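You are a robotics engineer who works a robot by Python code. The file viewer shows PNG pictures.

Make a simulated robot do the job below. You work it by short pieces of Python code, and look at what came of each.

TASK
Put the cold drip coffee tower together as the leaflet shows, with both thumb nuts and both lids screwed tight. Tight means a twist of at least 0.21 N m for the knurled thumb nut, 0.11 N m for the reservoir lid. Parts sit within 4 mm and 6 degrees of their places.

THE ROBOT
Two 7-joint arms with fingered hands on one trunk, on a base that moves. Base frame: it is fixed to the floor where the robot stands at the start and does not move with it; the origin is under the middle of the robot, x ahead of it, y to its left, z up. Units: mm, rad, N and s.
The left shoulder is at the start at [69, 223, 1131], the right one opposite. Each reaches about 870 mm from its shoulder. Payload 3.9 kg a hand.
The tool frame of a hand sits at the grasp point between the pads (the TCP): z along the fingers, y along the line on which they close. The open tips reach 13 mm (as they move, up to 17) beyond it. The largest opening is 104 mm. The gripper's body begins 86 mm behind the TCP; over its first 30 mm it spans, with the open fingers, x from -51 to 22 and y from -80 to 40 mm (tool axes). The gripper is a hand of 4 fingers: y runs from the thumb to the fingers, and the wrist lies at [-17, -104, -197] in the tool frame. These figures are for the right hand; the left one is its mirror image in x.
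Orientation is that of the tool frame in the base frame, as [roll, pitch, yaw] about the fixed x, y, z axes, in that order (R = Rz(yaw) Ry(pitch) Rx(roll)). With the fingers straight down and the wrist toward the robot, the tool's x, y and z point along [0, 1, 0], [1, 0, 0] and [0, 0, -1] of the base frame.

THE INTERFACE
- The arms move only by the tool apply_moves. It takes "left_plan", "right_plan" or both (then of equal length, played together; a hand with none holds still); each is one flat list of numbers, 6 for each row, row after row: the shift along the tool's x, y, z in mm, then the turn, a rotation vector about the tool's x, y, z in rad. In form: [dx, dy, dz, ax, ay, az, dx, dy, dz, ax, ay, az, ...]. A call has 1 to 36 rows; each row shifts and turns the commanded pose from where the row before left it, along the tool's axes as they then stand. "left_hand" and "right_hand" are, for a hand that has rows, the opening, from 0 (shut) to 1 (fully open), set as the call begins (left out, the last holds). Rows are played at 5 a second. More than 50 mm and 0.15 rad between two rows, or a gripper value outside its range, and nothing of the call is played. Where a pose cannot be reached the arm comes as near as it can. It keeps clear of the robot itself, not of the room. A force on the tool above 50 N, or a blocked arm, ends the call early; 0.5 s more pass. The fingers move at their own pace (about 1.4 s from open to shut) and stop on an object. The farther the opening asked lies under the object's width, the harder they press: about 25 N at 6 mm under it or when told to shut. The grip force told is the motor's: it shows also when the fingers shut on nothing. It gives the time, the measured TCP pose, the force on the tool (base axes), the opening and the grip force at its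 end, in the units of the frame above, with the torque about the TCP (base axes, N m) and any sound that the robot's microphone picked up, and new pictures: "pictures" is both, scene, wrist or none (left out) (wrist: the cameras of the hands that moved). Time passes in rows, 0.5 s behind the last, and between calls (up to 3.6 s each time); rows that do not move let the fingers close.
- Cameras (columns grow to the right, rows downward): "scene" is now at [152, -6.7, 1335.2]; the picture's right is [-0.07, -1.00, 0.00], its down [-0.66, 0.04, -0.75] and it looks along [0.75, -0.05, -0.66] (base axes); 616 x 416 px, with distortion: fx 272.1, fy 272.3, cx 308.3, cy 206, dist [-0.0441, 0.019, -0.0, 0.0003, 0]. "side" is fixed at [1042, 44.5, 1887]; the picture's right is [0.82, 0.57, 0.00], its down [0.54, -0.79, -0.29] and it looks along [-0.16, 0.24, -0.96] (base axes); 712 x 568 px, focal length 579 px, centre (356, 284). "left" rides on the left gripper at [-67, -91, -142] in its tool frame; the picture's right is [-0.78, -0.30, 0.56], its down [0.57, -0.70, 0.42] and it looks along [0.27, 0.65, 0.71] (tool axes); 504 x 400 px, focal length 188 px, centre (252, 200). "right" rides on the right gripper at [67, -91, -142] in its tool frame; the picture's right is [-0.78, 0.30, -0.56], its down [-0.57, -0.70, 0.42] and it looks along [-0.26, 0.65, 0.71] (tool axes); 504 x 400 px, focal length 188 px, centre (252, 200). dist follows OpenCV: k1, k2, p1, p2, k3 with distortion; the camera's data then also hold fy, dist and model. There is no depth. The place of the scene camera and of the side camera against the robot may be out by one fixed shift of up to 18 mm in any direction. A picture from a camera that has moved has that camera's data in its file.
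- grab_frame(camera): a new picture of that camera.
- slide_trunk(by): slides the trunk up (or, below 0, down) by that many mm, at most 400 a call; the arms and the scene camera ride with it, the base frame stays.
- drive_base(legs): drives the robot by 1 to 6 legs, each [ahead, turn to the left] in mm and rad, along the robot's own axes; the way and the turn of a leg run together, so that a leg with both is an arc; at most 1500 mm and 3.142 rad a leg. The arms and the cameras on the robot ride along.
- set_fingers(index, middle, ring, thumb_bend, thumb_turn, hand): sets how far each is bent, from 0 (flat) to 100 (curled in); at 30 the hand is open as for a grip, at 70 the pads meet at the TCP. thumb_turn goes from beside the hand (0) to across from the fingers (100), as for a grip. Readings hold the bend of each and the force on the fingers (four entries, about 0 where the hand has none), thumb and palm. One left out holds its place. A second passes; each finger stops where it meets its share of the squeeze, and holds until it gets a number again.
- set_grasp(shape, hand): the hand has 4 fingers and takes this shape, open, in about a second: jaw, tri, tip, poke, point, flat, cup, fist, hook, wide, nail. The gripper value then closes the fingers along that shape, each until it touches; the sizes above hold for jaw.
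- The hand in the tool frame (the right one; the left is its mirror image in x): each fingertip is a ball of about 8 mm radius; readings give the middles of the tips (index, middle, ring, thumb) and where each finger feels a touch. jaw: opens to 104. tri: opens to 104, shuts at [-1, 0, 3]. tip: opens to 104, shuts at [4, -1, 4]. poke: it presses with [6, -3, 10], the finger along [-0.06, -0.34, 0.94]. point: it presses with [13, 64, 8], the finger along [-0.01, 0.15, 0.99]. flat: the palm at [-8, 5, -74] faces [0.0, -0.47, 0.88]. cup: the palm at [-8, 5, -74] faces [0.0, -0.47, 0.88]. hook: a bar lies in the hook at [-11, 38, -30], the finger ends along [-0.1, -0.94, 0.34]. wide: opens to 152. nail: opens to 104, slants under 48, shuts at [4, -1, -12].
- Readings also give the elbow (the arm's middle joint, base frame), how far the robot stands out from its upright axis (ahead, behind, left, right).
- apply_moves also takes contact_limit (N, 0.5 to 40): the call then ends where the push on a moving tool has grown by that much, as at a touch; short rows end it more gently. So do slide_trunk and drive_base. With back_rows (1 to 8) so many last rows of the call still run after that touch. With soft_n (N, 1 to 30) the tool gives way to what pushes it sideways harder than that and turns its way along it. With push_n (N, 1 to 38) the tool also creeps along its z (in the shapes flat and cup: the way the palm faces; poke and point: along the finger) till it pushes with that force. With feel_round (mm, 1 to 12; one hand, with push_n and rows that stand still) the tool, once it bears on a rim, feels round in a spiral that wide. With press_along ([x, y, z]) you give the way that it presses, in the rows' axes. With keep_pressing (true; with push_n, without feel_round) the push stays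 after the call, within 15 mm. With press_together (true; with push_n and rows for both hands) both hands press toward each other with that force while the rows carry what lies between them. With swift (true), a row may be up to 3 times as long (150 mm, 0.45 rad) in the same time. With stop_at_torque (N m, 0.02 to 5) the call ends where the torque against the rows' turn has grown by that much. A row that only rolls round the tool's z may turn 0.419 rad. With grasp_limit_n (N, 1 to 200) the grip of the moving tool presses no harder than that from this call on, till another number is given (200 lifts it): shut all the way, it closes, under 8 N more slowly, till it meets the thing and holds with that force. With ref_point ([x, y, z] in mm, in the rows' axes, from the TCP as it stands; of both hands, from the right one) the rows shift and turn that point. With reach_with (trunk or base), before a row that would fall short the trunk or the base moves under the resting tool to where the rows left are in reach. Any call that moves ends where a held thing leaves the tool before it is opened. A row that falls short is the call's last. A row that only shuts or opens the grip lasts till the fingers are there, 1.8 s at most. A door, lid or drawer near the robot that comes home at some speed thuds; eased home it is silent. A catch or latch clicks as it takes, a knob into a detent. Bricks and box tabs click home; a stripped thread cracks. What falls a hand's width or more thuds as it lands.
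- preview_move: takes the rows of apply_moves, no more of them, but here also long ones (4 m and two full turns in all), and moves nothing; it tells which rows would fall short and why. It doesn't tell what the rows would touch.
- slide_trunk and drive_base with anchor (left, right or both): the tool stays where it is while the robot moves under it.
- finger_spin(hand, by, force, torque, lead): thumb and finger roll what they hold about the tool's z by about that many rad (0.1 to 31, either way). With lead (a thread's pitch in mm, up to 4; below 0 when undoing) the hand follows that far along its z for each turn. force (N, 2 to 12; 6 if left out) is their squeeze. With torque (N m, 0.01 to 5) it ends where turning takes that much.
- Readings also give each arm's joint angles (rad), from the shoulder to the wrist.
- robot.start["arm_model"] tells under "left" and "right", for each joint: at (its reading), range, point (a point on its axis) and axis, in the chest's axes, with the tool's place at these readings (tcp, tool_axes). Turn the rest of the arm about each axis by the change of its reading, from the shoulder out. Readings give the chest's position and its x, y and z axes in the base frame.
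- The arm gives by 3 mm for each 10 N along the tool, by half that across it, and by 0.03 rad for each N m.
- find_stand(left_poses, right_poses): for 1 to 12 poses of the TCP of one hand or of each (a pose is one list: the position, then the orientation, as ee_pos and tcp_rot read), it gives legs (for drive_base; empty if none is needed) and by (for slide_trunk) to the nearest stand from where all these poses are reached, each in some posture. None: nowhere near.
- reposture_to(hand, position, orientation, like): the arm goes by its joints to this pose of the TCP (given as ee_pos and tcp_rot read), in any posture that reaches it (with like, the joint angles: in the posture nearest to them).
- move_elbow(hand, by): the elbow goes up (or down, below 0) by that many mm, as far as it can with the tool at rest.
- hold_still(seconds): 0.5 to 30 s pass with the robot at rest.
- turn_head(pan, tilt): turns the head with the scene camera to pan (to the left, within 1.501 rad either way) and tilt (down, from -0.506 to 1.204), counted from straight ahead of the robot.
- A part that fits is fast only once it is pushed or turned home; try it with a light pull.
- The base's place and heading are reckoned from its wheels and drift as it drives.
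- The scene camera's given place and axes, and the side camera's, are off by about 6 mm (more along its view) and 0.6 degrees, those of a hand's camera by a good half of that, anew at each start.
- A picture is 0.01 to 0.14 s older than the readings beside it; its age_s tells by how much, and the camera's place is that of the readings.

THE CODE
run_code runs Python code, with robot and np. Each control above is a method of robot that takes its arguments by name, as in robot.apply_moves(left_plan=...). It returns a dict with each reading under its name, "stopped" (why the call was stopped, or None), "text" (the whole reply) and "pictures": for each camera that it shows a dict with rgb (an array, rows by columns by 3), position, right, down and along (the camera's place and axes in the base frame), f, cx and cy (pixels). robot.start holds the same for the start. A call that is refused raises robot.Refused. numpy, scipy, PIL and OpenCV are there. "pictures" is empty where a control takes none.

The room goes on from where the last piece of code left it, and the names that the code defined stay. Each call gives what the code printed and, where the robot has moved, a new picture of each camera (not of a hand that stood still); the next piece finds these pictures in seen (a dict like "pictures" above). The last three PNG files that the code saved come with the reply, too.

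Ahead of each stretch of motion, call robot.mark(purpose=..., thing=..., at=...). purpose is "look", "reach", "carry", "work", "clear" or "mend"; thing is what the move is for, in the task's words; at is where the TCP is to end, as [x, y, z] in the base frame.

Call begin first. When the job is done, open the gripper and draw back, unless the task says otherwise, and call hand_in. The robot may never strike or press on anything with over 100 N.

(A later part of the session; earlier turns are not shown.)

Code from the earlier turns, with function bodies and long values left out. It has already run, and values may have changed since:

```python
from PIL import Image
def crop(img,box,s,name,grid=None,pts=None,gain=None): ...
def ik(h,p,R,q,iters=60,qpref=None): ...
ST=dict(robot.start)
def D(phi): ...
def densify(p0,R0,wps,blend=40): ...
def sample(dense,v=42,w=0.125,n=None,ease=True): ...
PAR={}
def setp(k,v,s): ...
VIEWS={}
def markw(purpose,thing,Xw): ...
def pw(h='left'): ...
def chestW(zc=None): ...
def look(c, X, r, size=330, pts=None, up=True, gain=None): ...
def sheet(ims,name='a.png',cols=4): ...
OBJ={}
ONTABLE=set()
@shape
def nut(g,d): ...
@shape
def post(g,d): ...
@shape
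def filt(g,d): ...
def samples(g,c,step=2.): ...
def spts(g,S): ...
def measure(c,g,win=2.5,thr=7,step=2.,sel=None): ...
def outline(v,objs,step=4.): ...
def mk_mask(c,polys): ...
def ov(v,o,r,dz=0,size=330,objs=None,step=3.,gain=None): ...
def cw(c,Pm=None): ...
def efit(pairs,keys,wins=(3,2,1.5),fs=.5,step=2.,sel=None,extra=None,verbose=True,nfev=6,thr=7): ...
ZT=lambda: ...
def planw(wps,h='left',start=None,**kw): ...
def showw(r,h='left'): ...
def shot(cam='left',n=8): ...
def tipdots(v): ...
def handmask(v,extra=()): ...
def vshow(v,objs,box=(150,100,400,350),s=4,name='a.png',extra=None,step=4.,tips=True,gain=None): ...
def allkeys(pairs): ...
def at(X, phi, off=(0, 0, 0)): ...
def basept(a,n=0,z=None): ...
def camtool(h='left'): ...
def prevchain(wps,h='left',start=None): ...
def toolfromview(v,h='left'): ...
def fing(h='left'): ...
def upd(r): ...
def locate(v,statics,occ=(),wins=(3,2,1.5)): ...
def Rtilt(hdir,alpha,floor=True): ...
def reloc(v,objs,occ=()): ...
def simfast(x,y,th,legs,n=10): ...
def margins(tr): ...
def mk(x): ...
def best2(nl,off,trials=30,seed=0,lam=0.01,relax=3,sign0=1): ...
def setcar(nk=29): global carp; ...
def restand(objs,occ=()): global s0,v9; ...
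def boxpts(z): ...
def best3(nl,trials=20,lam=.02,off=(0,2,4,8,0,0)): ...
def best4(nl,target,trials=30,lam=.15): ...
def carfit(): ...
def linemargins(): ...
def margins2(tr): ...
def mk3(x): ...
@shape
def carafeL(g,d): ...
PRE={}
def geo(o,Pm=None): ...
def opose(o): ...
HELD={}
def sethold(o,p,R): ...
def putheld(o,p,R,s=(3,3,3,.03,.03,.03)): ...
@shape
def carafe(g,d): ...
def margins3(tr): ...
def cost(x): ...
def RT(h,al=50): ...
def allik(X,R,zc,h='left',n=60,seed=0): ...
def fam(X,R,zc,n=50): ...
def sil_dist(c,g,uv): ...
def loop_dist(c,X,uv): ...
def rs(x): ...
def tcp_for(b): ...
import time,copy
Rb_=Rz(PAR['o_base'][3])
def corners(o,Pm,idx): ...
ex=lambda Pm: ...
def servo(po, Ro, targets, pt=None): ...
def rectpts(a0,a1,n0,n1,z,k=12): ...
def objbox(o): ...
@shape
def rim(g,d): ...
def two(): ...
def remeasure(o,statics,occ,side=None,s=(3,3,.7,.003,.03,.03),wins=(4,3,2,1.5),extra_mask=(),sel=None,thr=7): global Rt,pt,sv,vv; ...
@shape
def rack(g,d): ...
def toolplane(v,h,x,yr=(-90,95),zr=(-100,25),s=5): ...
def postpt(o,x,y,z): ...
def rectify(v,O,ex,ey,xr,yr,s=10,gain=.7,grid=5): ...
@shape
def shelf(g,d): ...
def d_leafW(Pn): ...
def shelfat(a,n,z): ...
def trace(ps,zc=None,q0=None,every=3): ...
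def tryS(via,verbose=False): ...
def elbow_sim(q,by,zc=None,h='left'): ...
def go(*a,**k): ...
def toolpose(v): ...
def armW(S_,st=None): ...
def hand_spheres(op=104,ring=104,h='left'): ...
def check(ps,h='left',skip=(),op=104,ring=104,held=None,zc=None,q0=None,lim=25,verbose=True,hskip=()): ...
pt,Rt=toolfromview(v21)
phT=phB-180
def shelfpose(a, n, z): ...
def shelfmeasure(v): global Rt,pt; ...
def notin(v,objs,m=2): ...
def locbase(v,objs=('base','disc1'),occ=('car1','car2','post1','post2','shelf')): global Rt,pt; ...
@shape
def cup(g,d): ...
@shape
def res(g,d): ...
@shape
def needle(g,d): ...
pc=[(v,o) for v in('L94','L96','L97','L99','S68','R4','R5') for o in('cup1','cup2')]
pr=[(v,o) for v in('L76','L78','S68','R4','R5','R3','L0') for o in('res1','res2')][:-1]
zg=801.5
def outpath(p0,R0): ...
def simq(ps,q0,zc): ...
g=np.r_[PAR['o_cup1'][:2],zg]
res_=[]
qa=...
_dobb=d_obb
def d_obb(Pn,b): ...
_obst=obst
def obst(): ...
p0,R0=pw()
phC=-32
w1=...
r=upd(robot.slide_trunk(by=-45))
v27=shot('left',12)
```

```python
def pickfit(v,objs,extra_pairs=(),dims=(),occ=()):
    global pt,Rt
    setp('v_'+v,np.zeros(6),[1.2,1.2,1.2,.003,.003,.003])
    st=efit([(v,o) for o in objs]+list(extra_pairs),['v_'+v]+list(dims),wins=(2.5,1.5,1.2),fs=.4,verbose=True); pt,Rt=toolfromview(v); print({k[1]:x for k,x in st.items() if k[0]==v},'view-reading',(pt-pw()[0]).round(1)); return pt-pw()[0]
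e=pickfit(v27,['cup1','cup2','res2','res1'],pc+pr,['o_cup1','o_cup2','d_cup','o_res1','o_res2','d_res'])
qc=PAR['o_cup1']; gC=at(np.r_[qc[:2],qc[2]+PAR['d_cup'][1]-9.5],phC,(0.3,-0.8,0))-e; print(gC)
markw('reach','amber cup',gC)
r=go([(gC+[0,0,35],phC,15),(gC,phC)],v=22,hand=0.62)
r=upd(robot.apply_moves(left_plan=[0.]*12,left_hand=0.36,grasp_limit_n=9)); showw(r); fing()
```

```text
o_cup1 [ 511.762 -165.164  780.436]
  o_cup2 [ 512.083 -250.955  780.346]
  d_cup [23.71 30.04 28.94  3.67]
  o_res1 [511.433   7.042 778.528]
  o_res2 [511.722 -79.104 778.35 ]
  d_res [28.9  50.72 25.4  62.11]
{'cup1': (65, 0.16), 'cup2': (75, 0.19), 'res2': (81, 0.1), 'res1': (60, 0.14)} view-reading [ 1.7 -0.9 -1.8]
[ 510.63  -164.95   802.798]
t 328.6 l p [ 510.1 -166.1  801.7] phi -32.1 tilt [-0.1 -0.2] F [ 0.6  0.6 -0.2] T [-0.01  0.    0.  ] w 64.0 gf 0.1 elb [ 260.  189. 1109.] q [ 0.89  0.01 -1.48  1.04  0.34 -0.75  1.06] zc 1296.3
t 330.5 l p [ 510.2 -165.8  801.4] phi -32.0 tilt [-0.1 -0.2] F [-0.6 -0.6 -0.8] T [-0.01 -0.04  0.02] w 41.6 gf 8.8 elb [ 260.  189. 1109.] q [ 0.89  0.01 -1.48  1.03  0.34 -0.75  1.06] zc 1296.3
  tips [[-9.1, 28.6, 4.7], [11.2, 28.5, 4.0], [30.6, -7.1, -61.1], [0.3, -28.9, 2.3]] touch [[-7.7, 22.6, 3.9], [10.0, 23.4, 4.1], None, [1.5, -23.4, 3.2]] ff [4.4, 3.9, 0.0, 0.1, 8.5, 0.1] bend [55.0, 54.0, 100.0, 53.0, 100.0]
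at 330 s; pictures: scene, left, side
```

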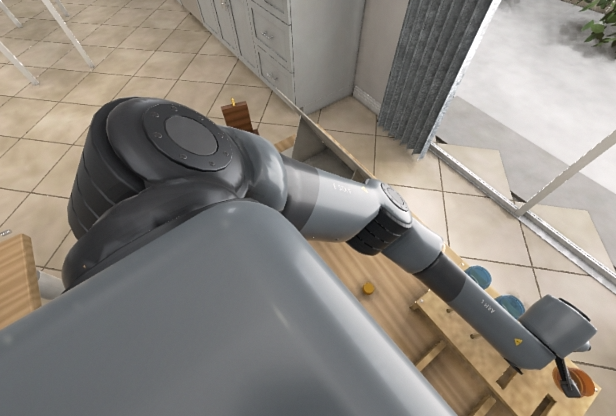

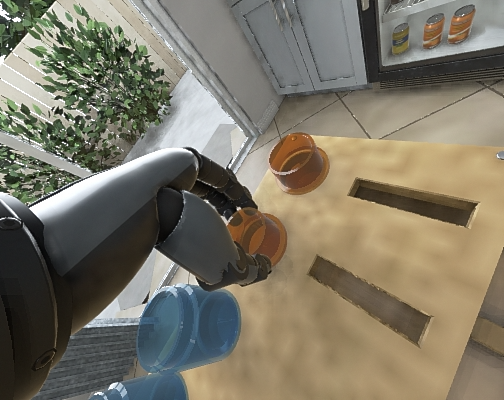

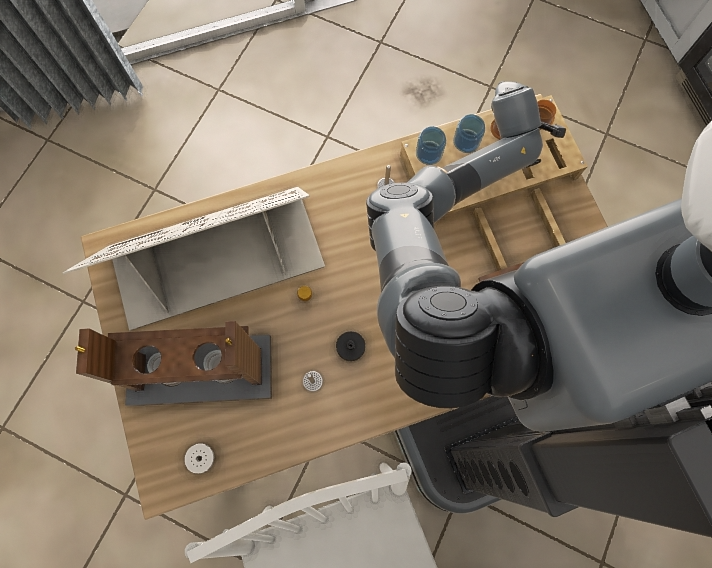

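```python
v28=shot('left',10); handmask(v28,[[(215,195),(250,180),(260,208),(235,222)],[(222,255),(275,252),(275,290),(222,295)]]); e=pickfit(v28,['cup1','cup2','res2','res1'])
sethold('cup1',pt,Rt); print(HELD['cup1'][0])
markw('carry','amber cup',basept(52,0,910))
r=upd(robot.slide_trunk(by=165)); showw(r); fing()
v29=shot('left',12); r29=shot('right',8); c29=shot('scene',6); s29=shot('side'); p,R=pw()
sheet([look(v,p-[0,0,25],60,450,gain=.8) for v in (v29,r29,c29,s29)],'a.png',4)
```

```text
{'cup1': (32, 0.48), 'cup2': (95, 0.22), 'res2': (122, 0.21), 'res1': (56, 0.3)} view-reading [ 1.8 -0.2 -0.1]
[ 0.641 -0.65  20.85 ]
t 333.0 l p [ 510.  -166.3  965.6] phi -32.0 tilt [-0.1 -0.2] F [ 0.   0.4 -0.7] T [-0.01 -0.01 -0.01] w 41.7 gf 9.4 elb [ 264.  190. 1273.] q [ 0.91  0.02 -1.5   1.05  0.36 -0.76  1.07] zc 1456.1
  tips [[-9.1, 28.6, 4.7], [11.2, 28.5, 4.0], [30.4, -4.7, -64.0], [0.3, -28.9, 2.3]] touch [[-7.9, 21.1, 3.8], [9.8, 23.3, 4.4], None, [1.3, -23.0, 4.0]] ff [4.5, 4.0, 0.1, 0.0, 8.3, 0.0] bend [55.0, 54.0, 100.0, 53.0, 100.0]
at 333 s; pictures: scene, right, left, side, a.png
```

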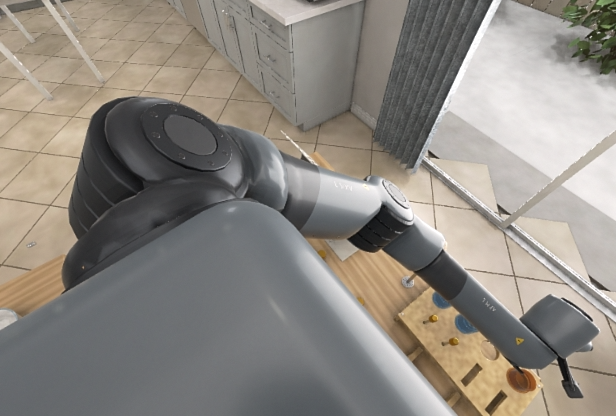

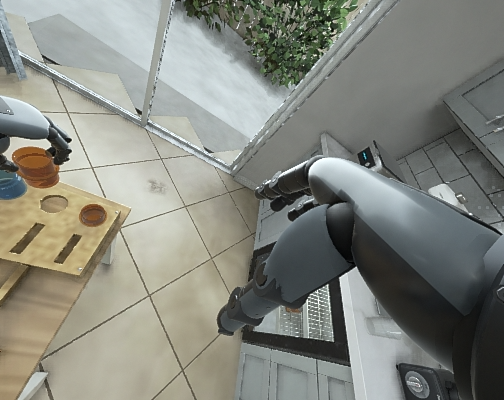

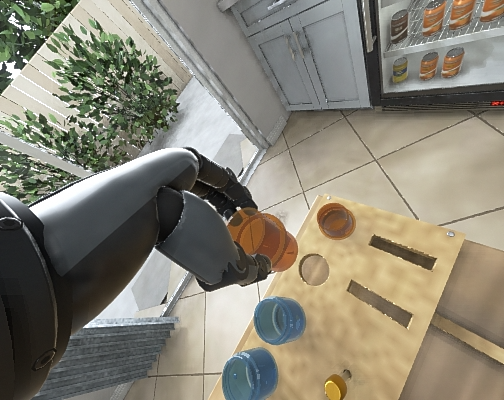

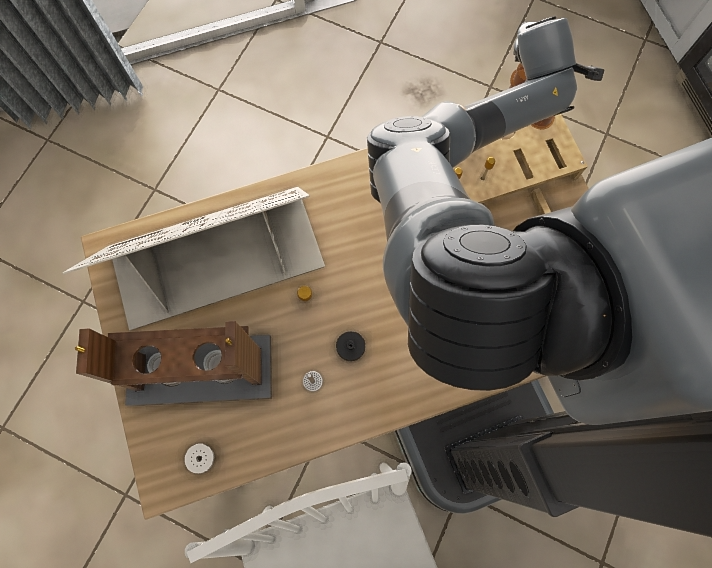

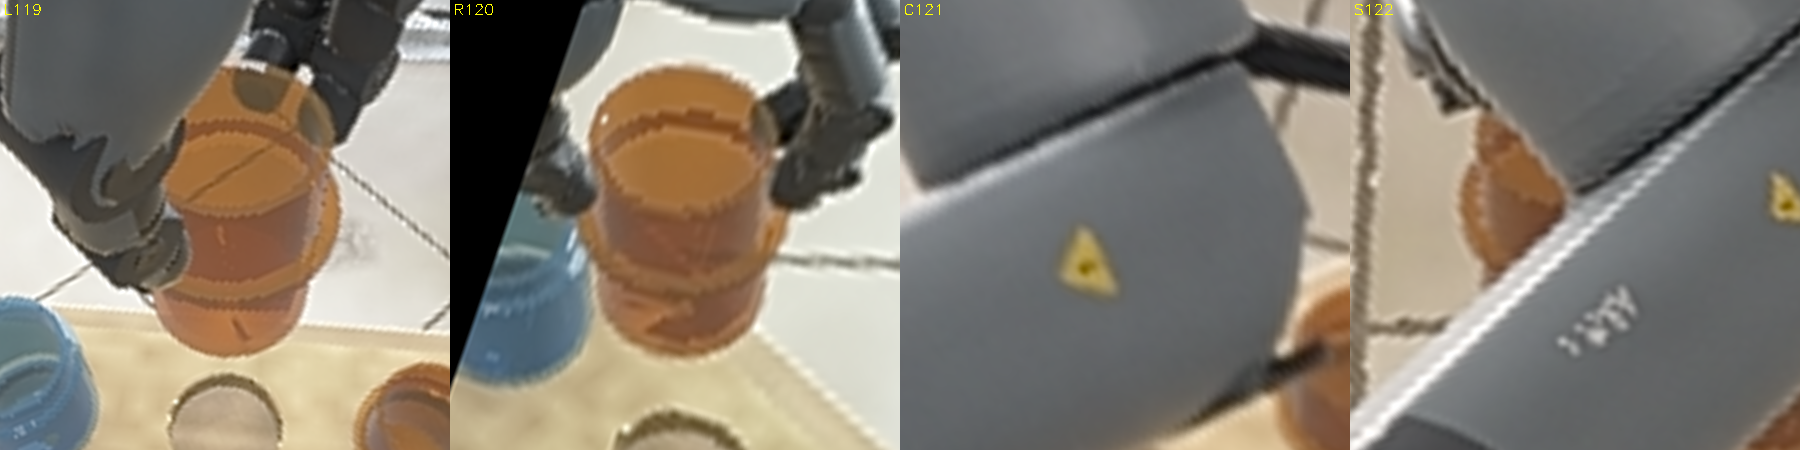

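```python
heldcup=(np.array([[0,0,5.],[0,0,20],[0,0,35],[0,0,48],[0,0,62]]),np.array([24,28.5,24,23,10]))
phK=-22; p0,R0=pw(); zc=ST['chest position'][2]
tailC=[(basept(-110,-82,1040),-18,50),(basept(25,-20,1032),phK,30),(basept(52,0,995),phK,12),(basept(52,0,968),phK)]
w2=[(np.array([460,80,1050.]),-25,120),(np.array([350,320,1070.]),-20,100)]+tailC
rows,ps=planw(w2,v=30); Q,bad=simq(ps,ST['left_joint angles'],zc); print(np.abs(np.diff(Q,axis=0)).max(1).round(2)); q=check(ps,op=42,ring=-30,held=heldcup,skip=('cup1',),lim=25); prevchain(w2+[(basept(52,0,910),phK)])
check([(basept(52,0,z),D(phK)) for z in (950,930,910)],op=42,ring=-30,skip=('cup1',),lim=25,q0=q)
V=np.array([390,190,1060.]); rows,ps=planw([(V,-15)],v=30); q=check(ps,op=42,ring=-30,held=heldcup,skip=('cup1',),lim=25)
for by in (-120,-170):
    qe=elbow_sim(q,by); print(qe.round(2))
    rows,ps=planw([(np.array([315,330,1060.]),-15,80)]+tailC,start=(V,D(-15)),v=30); Q,bad=simq(ps,qe,zc); print(np.abs(np.diff(Q,axis=0)).max(1).round(2)); qq=check(ps,op=42,ring=-30,held=heldcup,skip=('cup1',),lim=25,q0=qe)
    check([(basept(52,0,z),D(phK)) for z in (950,930,910)],op=42,ring=-30,skip=('cup1',),lim=25,q0=qq)
```

```text
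[0.16 0.13 0.12 0.11 0.1  0.1  0.1  0.1  0.1  0.1  0.1  0.1  0.1  0.1  0.1  0.1  0.13 0.24 0.54 0.58 0.16 0.13 0.12 0.1  0.1  0.11 0.12 0.13 0.14 0.07 0.03]
rows 32 ikfail [] q [-0.47  1.07  0.02  1.01 -0.9   0.89  1.42] min|q6| 0.07 elbow [ -58.  483. 1328.] near {('held', 'leaflet'): (22, 16), ('held', 'post1'): (22, 23), ('hand', 'post2_stud'): (16, 30), ('hand', 'post2'): (12, 31), ('held', 'shelf'): (7, 31)}
preview: every row is in reach (of 14)
rows 3 ikfail [] q [-0.3   0.95 -0.08  0.77 -0.91  0.91  1.27] min|q6| 0.89 elbow [ -25.  469. 1289.] near {('hand', 'post2'): (11, 2), ('hand', 'post2_stud'): (7, 2), ('hand', 'shelf'): (10, 2)}
rows 15 ikfail [] q [ 0.47  1.31 -1.31  2.31  0.09 -0.87  1.33] min|q6| 0.80 elbow [ 116.  507. 1378.] near {}
[-0.09  0.89 -0.7   2.3   0.16 -1.06  0.73]
[0.09 0.11 0.12 0.12 0.12 0.11 0.11 0.11 0.12 0.13 0.15 0.11 0.14 0.28 0.21 0.15 0.08 0.03]
rows 19 ikfail [10, 11, 12] q [-0.34  1.5  -0.78  1.21  0.14  0.65  0.94] min|q6| 0.03 elbow [ -11.  523. 1416.] near {('held', 'post1'): (20, 10), ('hand', 'post2_stud'): (16, 17), ('hand', 'post2'): (12, 18), ('held', 'shelf'): (7, 18)}
rows 3 ikfail [] q [-0.17  1.3  -0.9   0.96  0.08  0.7   0.93] min|q6| 0.66 elbow [   3.  509. 1356.] near {('hand', 'post2'): (11, 2), ('hand', 'post2_stud'): (7, 2), ('hand', 'shelf'): (10, 2)}
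[-0.23  0.58 -0.54  2.28  0.12 -1.15  0.42]
[0.08 0.08 0.09 0.09 0.1  0.12 0.13 0.15 0.17 0.2  0.21 0.18 0.15 0.12 0.13 0.13 0.06 0.03]
rows 19 ikfail [] q [-0.52  1.08  0.2   1.37  1.9  -0.86 -1.26] min|q6| 0.51 elbow [ -67.  486. 1339.] near {('held', 'post1'): (20, 10), ('hand', 'post2_stud'): (16, 17), ('hand', 'post2'): (12, 18), ('held', 'shelf'): (7, 18)}
rows 3 ikfail [] q [-0.35  0.98  0.1   1.15  1.87 -0.88 -1.4 ] min|q6| 0.86 elbow [ -36.  475. 1302.] near {('hand', 'post2'): (11, 2), ('hand', 'post2_stud'): (7, 2), ('hand', 'shelf'): (10, 2)}
at 333 s; pictures: scene, side
```

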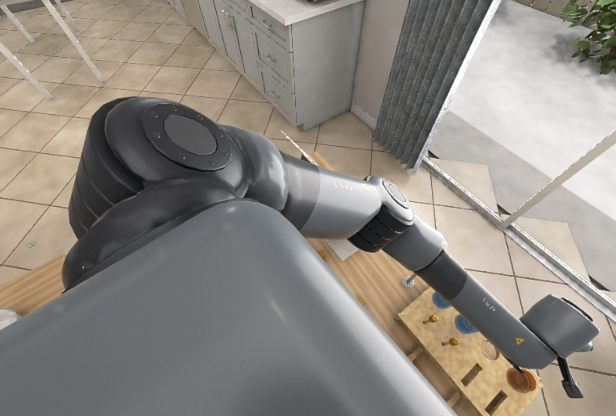

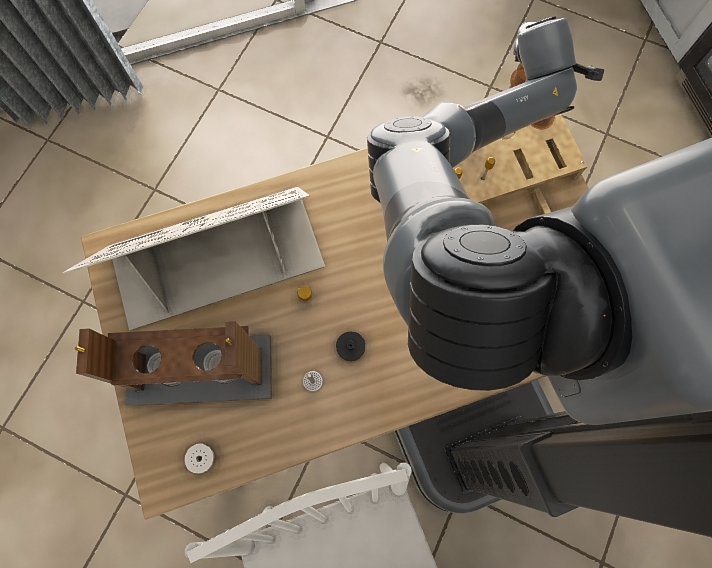

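```python
import inspect
import dis
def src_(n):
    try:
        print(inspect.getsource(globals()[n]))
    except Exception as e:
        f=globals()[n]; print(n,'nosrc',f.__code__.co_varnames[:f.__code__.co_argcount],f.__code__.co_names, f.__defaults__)
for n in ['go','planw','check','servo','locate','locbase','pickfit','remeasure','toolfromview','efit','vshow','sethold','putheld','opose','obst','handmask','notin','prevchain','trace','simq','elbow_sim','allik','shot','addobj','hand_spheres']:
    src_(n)
print(ONTABLE, list(OBJ.keys()), HELD, PRE.keys())
print(heldcup)
print(pw())
```

```text
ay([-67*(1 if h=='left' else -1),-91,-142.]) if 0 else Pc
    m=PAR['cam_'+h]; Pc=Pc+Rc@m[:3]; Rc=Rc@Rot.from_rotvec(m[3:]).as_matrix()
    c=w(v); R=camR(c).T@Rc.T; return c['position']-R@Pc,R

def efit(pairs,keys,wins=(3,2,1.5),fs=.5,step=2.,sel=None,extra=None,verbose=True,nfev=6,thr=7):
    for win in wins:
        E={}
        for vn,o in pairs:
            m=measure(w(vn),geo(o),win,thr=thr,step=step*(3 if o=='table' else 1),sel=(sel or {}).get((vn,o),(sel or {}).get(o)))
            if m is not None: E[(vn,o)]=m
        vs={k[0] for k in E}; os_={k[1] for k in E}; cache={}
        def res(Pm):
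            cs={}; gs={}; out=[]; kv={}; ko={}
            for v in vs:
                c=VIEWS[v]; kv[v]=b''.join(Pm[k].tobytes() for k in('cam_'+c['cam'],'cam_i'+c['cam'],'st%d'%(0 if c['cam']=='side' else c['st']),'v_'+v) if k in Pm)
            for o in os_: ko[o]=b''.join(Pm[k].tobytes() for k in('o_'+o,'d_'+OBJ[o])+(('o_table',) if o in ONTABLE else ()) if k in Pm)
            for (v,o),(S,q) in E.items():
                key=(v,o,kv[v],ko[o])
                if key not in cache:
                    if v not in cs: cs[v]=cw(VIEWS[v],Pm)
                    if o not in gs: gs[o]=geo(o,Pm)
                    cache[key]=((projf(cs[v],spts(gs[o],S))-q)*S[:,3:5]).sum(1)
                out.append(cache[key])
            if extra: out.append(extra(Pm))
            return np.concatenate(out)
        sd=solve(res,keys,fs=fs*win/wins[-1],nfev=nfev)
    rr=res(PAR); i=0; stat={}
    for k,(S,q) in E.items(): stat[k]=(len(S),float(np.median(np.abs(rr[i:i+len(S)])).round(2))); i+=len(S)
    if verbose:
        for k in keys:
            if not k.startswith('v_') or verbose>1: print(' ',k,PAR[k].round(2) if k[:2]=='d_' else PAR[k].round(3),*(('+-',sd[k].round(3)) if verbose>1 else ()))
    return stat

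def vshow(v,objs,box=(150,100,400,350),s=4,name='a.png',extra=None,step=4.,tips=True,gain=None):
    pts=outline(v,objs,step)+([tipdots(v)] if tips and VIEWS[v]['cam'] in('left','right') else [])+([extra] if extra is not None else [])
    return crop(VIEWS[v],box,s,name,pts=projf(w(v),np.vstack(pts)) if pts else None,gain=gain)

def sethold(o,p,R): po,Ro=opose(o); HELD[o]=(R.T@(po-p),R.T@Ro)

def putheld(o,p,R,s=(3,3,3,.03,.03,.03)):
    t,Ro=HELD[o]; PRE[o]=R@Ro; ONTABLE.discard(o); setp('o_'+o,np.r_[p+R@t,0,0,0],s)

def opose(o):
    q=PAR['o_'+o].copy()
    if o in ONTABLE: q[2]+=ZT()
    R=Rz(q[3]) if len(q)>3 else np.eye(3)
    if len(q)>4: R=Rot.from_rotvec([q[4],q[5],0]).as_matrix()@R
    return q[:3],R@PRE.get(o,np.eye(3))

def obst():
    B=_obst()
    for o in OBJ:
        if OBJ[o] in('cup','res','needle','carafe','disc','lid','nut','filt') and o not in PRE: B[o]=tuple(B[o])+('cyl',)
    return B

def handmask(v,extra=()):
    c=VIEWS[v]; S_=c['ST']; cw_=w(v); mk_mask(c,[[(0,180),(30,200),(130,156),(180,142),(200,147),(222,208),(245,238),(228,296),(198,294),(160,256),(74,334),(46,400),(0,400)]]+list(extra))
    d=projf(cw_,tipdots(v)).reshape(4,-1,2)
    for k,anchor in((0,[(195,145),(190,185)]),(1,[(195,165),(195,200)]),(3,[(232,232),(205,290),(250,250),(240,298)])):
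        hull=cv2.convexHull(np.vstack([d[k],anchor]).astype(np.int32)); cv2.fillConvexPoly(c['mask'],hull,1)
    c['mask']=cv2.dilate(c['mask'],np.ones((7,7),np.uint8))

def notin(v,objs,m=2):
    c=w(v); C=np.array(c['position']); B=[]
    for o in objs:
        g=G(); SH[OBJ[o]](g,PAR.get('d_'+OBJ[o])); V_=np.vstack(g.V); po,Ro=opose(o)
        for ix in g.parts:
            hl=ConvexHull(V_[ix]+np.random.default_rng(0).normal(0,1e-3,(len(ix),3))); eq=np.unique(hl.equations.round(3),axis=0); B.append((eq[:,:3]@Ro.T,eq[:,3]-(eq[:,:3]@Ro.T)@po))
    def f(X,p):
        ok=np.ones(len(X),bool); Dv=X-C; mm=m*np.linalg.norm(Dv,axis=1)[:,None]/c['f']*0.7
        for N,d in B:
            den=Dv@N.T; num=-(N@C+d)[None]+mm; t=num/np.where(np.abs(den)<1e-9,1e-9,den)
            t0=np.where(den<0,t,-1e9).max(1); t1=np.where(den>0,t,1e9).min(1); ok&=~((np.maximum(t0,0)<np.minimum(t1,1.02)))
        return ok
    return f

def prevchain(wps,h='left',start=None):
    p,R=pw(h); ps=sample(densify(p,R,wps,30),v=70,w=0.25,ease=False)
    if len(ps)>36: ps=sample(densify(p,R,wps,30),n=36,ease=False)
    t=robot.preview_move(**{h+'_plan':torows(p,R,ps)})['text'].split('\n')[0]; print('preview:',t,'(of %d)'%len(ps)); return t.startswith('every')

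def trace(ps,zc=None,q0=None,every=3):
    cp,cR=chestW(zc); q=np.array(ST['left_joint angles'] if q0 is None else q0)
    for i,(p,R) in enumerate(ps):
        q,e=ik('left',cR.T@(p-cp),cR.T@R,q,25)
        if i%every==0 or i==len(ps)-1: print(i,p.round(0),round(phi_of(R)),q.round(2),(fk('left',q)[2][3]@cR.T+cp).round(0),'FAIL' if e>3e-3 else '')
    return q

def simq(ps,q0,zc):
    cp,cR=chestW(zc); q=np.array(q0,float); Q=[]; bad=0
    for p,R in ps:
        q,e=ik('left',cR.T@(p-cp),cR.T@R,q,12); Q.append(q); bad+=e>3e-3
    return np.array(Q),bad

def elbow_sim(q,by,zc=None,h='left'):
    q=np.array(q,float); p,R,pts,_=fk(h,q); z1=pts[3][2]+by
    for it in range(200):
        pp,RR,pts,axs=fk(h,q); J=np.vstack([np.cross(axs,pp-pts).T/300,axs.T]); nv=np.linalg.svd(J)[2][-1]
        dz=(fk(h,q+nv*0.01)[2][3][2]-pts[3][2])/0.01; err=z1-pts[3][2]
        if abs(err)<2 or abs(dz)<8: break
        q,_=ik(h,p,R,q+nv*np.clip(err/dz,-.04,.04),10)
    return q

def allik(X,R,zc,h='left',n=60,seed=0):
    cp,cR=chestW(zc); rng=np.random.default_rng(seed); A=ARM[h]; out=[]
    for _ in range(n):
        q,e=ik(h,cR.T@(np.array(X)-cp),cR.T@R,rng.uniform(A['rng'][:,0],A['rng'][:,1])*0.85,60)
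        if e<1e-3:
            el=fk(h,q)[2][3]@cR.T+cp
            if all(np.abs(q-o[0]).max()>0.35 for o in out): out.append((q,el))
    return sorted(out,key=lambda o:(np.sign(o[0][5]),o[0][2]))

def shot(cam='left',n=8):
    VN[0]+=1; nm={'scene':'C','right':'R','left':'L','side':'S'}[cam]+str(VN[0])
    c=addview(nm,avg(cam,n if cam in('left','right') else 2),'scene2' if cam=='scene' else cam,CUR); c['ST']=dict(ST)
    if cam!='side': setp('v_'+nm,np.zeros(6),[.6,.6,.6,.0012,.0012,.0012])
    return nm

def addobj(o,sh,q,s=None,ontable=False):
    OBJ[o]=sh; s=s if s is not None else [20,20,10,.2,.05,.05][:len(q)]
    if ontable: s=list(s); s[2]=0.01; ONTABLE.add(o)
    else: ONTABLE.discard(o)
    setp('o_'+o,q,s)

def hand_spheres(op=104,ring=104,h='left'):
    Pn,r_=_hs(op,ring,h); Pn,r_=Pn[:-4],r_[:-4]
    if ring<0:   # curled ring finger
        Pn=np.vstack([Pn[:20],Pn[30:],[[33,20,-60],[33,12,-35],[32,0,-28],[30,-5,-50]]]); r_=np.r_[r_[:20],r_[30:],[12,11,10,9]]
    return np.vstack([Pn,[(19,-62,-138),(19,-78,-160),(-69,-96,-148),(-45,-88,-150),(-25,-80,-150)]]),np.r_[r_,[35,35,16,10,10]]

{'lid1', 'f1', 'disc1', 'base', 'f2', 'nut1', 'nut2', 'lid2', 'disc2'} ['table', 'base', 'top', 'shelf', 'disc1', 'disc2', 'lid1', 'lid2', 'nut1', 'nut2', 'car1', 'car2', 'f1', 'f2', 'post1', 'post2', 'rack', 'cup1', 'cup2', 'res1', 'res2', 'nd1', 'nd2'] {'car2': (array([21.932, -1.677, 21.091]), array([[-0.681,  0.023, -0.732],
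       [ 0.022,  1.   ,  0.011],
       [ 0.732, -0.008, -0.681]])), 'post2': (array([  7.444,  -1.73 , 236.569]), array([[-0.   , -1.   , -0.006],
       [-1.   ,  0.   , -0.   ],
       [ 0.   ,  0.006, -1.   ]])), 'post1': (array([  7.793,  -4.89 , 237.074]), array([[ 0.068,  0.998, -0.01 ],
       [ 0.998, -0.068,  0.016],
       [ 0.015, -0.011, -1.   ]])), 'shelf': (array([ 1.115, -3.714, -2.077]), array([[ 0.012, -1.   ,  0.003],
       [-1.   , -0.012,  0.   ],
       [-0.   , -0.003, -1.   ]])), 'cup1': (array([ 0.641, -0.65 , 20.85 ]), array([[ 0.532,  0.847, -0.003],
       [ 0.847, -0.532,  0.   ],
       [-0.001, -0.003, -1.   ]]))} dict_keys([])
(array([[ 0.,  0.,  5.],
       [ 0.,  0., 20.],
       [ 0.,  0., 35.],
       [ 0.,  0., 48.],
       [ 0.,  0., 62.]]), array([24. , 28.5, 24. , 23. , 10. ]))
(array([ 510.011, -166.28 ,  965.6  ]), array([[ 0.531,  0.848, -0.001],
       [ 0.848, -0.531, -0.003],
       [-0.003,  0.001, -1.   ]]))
at 333 s; pictures: none, as the robot has not moved
```

```python
sv=shot('side'); cv_=shot('scene')
Image.fromarray(np.clip(VIEWS[sv]['rgb'],0,255).astype(np.uint8)).resize((1068,852)).save('a.png')
Image.fromarray(np.clip(VIEWS[cv_]['rgb'],0,255).astype(np.uint8)).resize((924,624)).save('b.png')
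putheld('cup1',*pw())
ck=dict(op=40,ring=-30,held=heldcup,skip=('cup1',))
rows,ps=planw([([390,190,1060],-15)],v=32)
q=check(ps,**ck); trace(ps)
qe=elbow_sim(q,-170); print(qe.round(2))
rows,ps2=planw([([315,330,1060],-15,80)]+tailC,v=30,start=ps[-1])
q2=check(ps2,q0=qe,**ck); trace(ps2,q0=qe)
```

```text
rows 14 ikfail [] q [ 0.47  1.31 -1.31  2.31  0.09 -0.87  1.33] min|q6| 0.80 elbow [ 116.  507. 1378.] near {}
0 [ 505. -151.  970.] -31 [ 0.89  0.08 -1.49  1.15  0.33 -0.8   1.1 ] [ 265.  211. 1272.] 
3 [476. -65. 992.] -27 [ 0.79  0.4  -1.46  1.58  0.22 -0.94  1.17] [ 252.  308. 1269.] 
6 [ 447.   20. 1015.] -23 [ 0.69  0.69 -1.42  1.89  0.17 -1.    1.22] [ 219.  389. 1284.] 
9 [ 418.  106. 1038.] -19 [ 0.59  0.99 -1.37  2.14  0.13 -0.98  1.26] [ 172.  457. 1319.] 
12 [ 393.  181. 1058.] -15 [ 0.49  1.27 -1.32  2.3   0.1  -0.89  1.32] [ 122.  503. 1370.] 
13 [ 390.  190. 1060.] -15 [ 0.47  1.31 -1.31  2.31  0.09 -0.87  1.33] [ 116.  507. 1378.] 
[-0.23  0.58 -0.54  2.28  0.12 -1.15  0.42]
rows 19 ikfail [] q [-0.52  1.08  0.2   1.37  1.9  -0.86 -1.26] min|q6| 0.50 elbow [ -67.  486. 1339.] near {('held', 'post1'): (20, 10), ('hand', 'post2_stud'): (16, 17), ('hand', 'post2'): (12, 18), ('held', 'shelf'): (7, 18)}
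0 [ 382.  204. 1060.] -15 [-0.27  0.61 -0.5   2.3   0.15 -1.13  0.4 ] [ -30.  388. 1215.] 
3 [ 341.  283. 1060.] -15 [-0.52  0.78 -0.26  2.39  0.35 -0.96  0.29] [ -92.  423. 1267.] 
6 [ 307.  366. 1054.] -16 [-0.74  0.93  0.    2.36  0.66 -0.75  0.11] [-129.  448. 1329.] 
9 [ 284.  451. 1043.] -18 [-0.89  1.12  0.19  2.21  1.11 -0.55 -0.2 ] [-128.  476. 1389.] 
12 [ 268.  539. 1036.] -20 [-0.9   1.22  0.31  1.95  1.68 -0.57 -0.72] [-111.  491. 1412.] 
15 [ 252.  623. 1018.] -22 [-0.7   1.15  0.31  1.59  1.89 -0.81 -1.1 ] [ -91.  491. 1376.] 
18 [245. 643. 968.] -22 [-0.52  1.08  0.2   1.37  1.9  -0.86 -1.26] [ -67.  486. 1339.]
at 333 s; pictures: a.png, b.png
```

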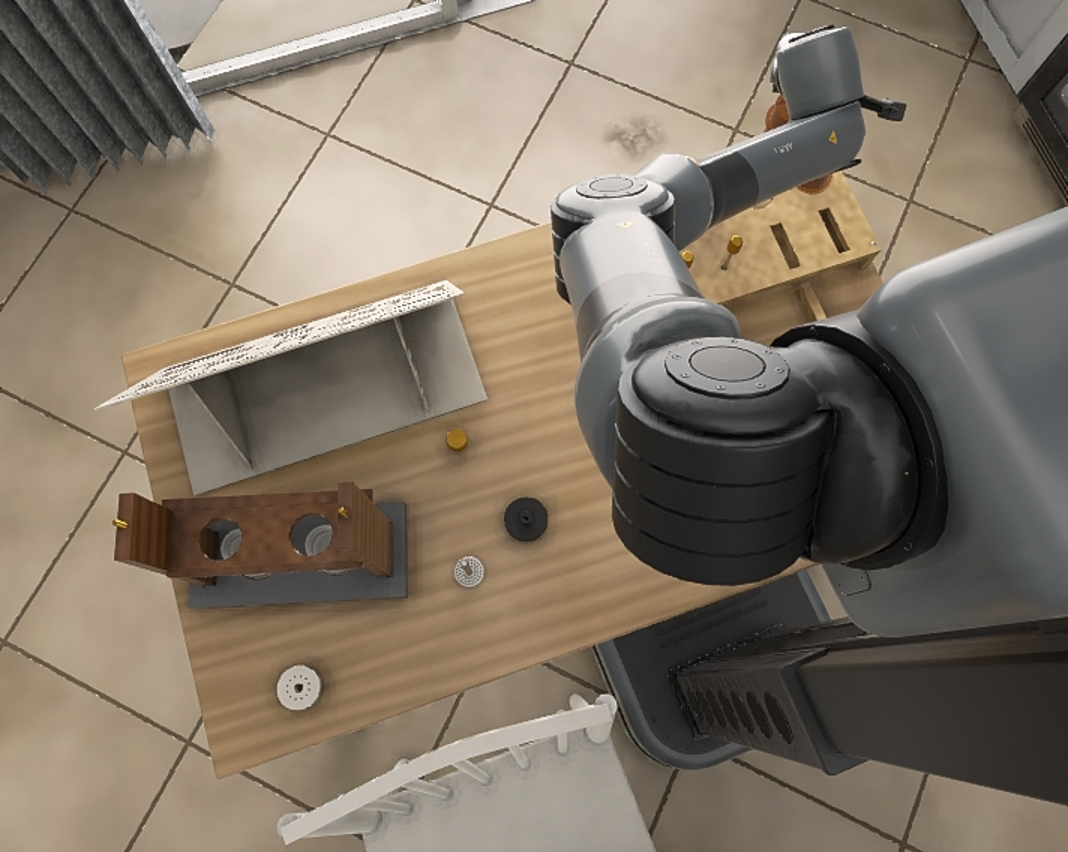

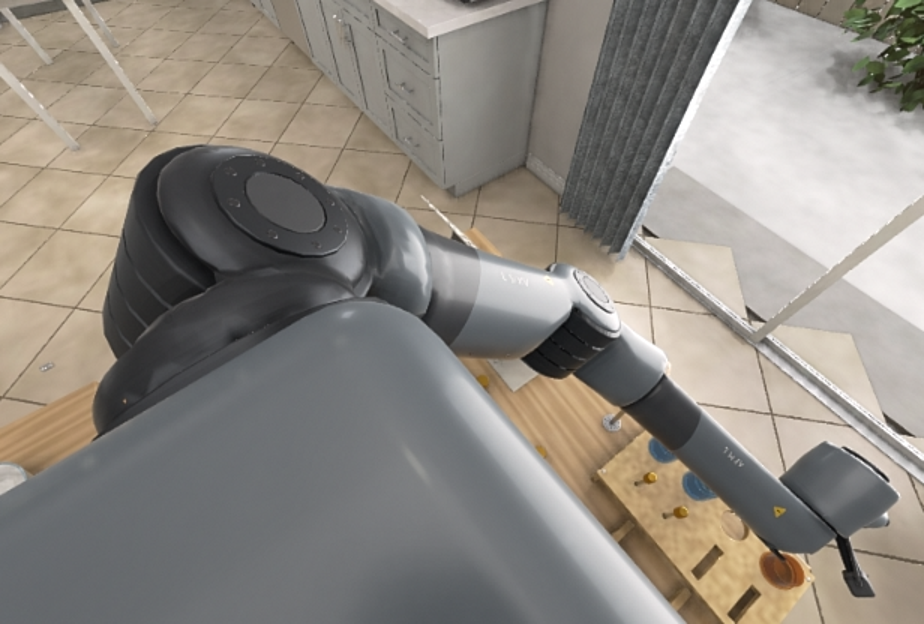

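```python
markw('carry','cup',basept(52,0,910))
r=go([([390,190,1060],-15)],v=32,chk=ck); fing()
r=upd(robot.move_elbow(hand='left',by=-170)); showw(r)
q=go([([315,330,1060],-15,80)]+tailC,v=30,chk=ck,dry=True)
```

```text
rows 14 ikfail [] q [ 0.47  1.31 -1.31  2.31  0.09 -0.87  1.33] min|q6| 0.80 elbow [ 116.  507. 1378.] near {}
t 336.9 l p [ 390.4  189.  1061.8] phi -15.1 tilt [ 0.  -0.2] F [0.2 0.1 0.2] T [-0.02  0.01 -0.04] w 40.3 gf 8.7 elb [ 116.  506. 1379.] q [ 0.45  1.31 -1.29  2.31  0.1  -0.86  1.31] zc 1459.3
  tips [[-9.1, 28.6, 4.7], [11.2, 28.5, 4.0], [29.5, -3.8, -64.7], [-0.1, -28.5, 3.3]] touch [[-7.3, 23.4, 3.5], [9.3, 23.0, 4.0], None, [0.1, -23.7, 3.3]] ff [4.6, 3.7, 0.0, 0.0, 8.0, 0.0] bend [55.0, 55.0, 100.0, 55.0, 100.0]
t 338.7 l p [ 390.   188.8 1061.5] phi -15.3 tilt [0.1 0.1] F [-0.8  0.2  0. ] T [ 0.02 -0.02  0.01] w 40.1 gf 8.9 elb [ -18.  384. 1214.] q [-0.22  0.61 -0.54  2.28  0.13 -1.14  0.43] zc 1460.0
rows 19 ikfail [] q [-0.52  1.1   0.16  1.35  1.94 -0.84 -1.28] min|q6| 0.42 elbow [ -63.  489. 1347.] near {('held', 'post1'): (20, 10), ('hand', 'post2_stud'): (16, 17), ('hand', 'post2'): (12, 18), ('held', 'shelf'): (7, 18)}
at 339 s; pictures: scene, left, side
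```

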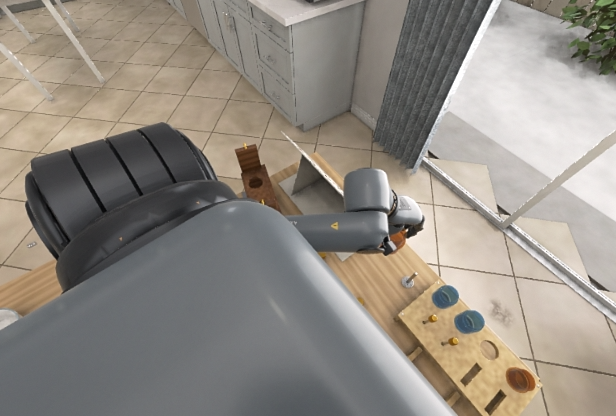

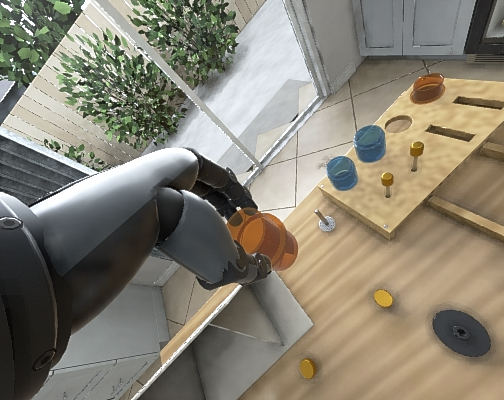

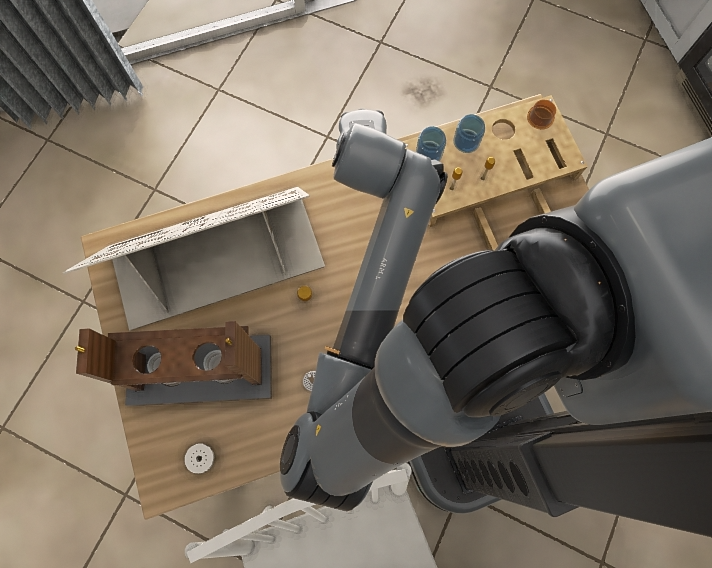

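```python
r=go([([315,330,1060],-15,80)]+tailC[:2]+[(basept(50,-1,1000),phK,12),(basept(50,-1,978),phK)],v=30,chk=ck); fing()
v30=shot('left',12); s30=shot('side'); handmask(v30)
putheld('cup1',*pw())
vshow(v30,['cup1','shelf','post1','post2','base'],box=(130,120,480,400),s=3,name='a.png')
```

```text
rows 19 ikfail [] q [-0.55  1.12  0.18  1.39  1.94 -0.83 -1.26] min|q6| 0.42 elbow [ -68.  491. 1354.] near {('held', 'post1'): (21, 11), ('hand', 'post2'): (17, 18), ('hand', 'post2_stud'): (18, 17), ('held', 'shelf'): (17, 18)}
t 342.7 l p [244.3 641.9 977.1] phi -21.8 tilt [-0.2  0. ] F [ 1.2  0.2 -0.4] T [ 0.01 -0.01  0.  ] w 40.2 gf 9.0 elb [ -74.  486. 1341.] q [-0.55  1.07  0.23  1.4   1.88 -0.87 -1.23] zc 1458.1
  tips [[-9.1, 28.6, 4.7], [11.2, 28.5, 4.0], [29.5, -3.8, -64.7], [-0.2, -28.8, 2.7]] touch [[-8.6, 22.8, 4.1], [9.8, 22.9, 3.7], None, [0.3, -22.8, 3.3]] ff [4.4, 3.7, 0.0, 0.0, 7.7, 0.0] bend [54.0, 54.0, 100.0, 53.0, 100.0]
at 343 s; pictures: scene, left, side, a.png
```

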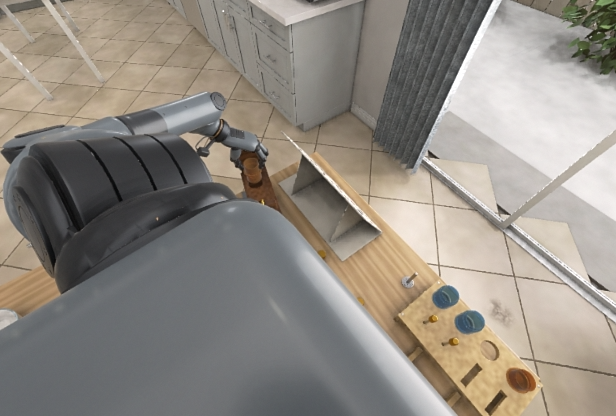

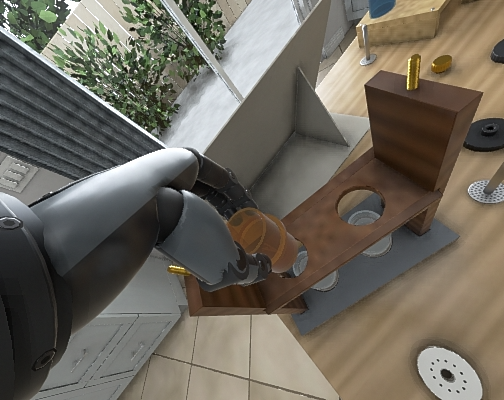

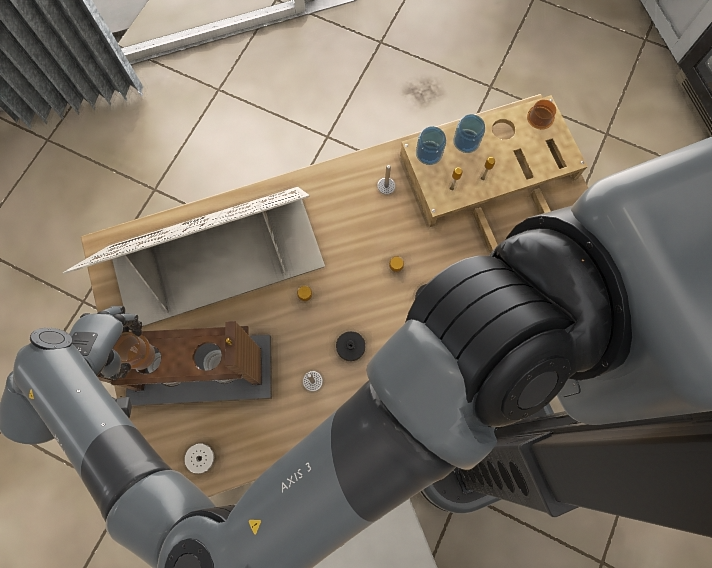

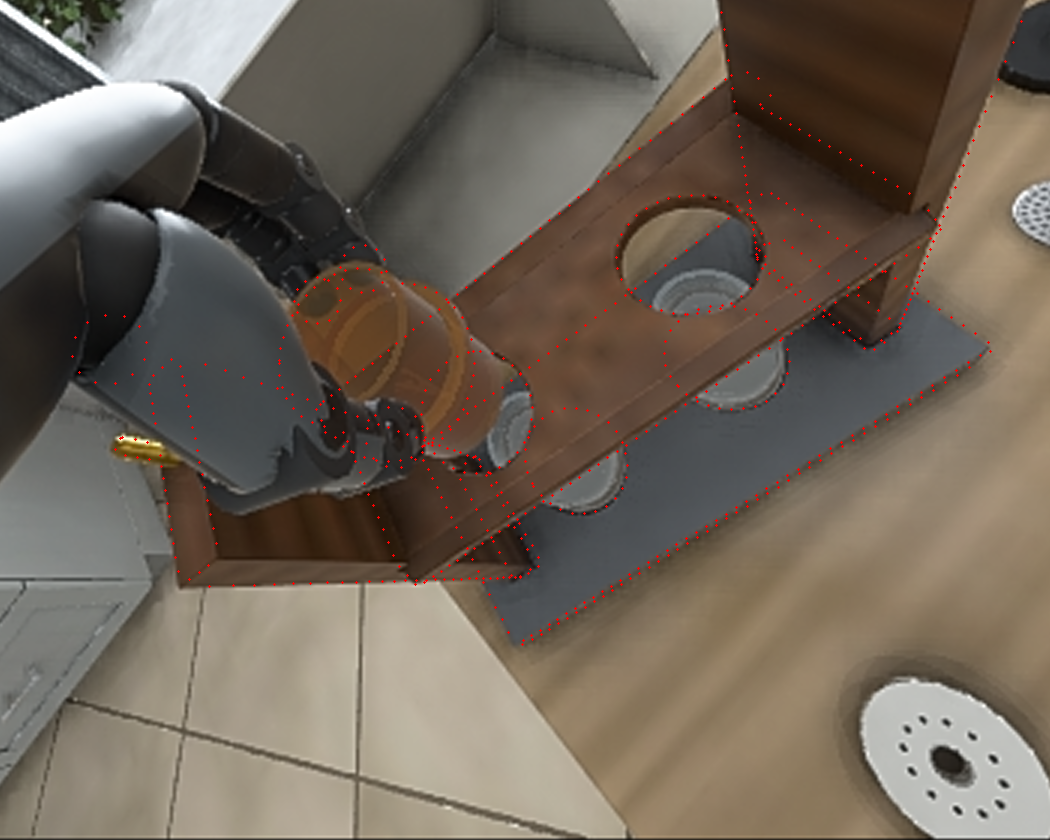

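```python
PAR_bak=copy.deepcopy(PAR)
locbase(v30,objs=('base','disc1','lid1','nut2'),occ=('car1','car2','post1','post2','shelf','cup1'))
setp('o_shelf',PAR['o_shelf'],[2,2,1,.01,.003,.003])
for o in('post1','post2'): setp('o_'+o,PAR['o_'+o],[1,1,.5,.005,.005,.005])
hole_sel=notin(v30,['cup1'],m=4)
print(efit([(v30,'shelf'),(v30,'post1'),(v30,'post2')],['o_shelf','o_post1','o_post2'],wins=(2,1.5,1.2),fs=.4,sel={'shelf':notin(v30,['cup1','post1','post2'],m=2),'post1':notin(v30,['shelf'],m=2),'post2':notin(v30,['shelf','cup1'],m=2)}))
print('shelf in base',Rb_.T@(opose('shelf')[0]-basept(0,0,0)))
putheld('cup1',pt,Rt,s=(2,2,1,.003,.02,.02))
print(efit([(v30,'cup1')],['o_cup1'],wins=(2,1.5,1.2),fs=.4))
po,Ro=opose('cup1'); print(po,Ro[:,2],Rb_.T@(po-basept(0,0,0)))
vshow(v30,['cup1','shelf'],box=(210,170,400,310),s=6,name='a.png',step=5,gain=.7)
crop(VIEWS[v30],(210,190,330,300),9,'b.png',gain=.7);
```

```text
view L125 [ 0.488 -0.647  0.924 -0.001  0.002 -0.002] {'base': (205, 0.35), 'disc1': (89, 0.23), 'lid1': (23, 0.09), 'nut2': (22, 0.25)}
  tool [ 49.272  -1.827 977.509] [ 1.5 -1.5  0.4]
  o_shelf [231.167 592.634 889.453   1.293   0.     -0.001]
  o_post1 [199.561 482.495 729.595   1.303  -0.005   0.001]
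  o_post2 [262.946 704.364 729.66    4.438   0.009  -0.004]
{('L125', 'shelf'): (268, 0.25), ('L125', 'post1'): (236, 0.13), ('L125', 'post2'): (78, 0.16)}
shelf in base [ -0.654  -0.681 889.453]
  o_cup1 [245.778 641.008 956.425   0.      0.006   0.007]
{('L125', 'cup1'): (24, 0.15)}
[245.778 641.008 956.425] [ 0.012 -0.009  1.   ] [ 49.871  -1.562 956.425]
at 343 s; pictures: a.png, b.png
```

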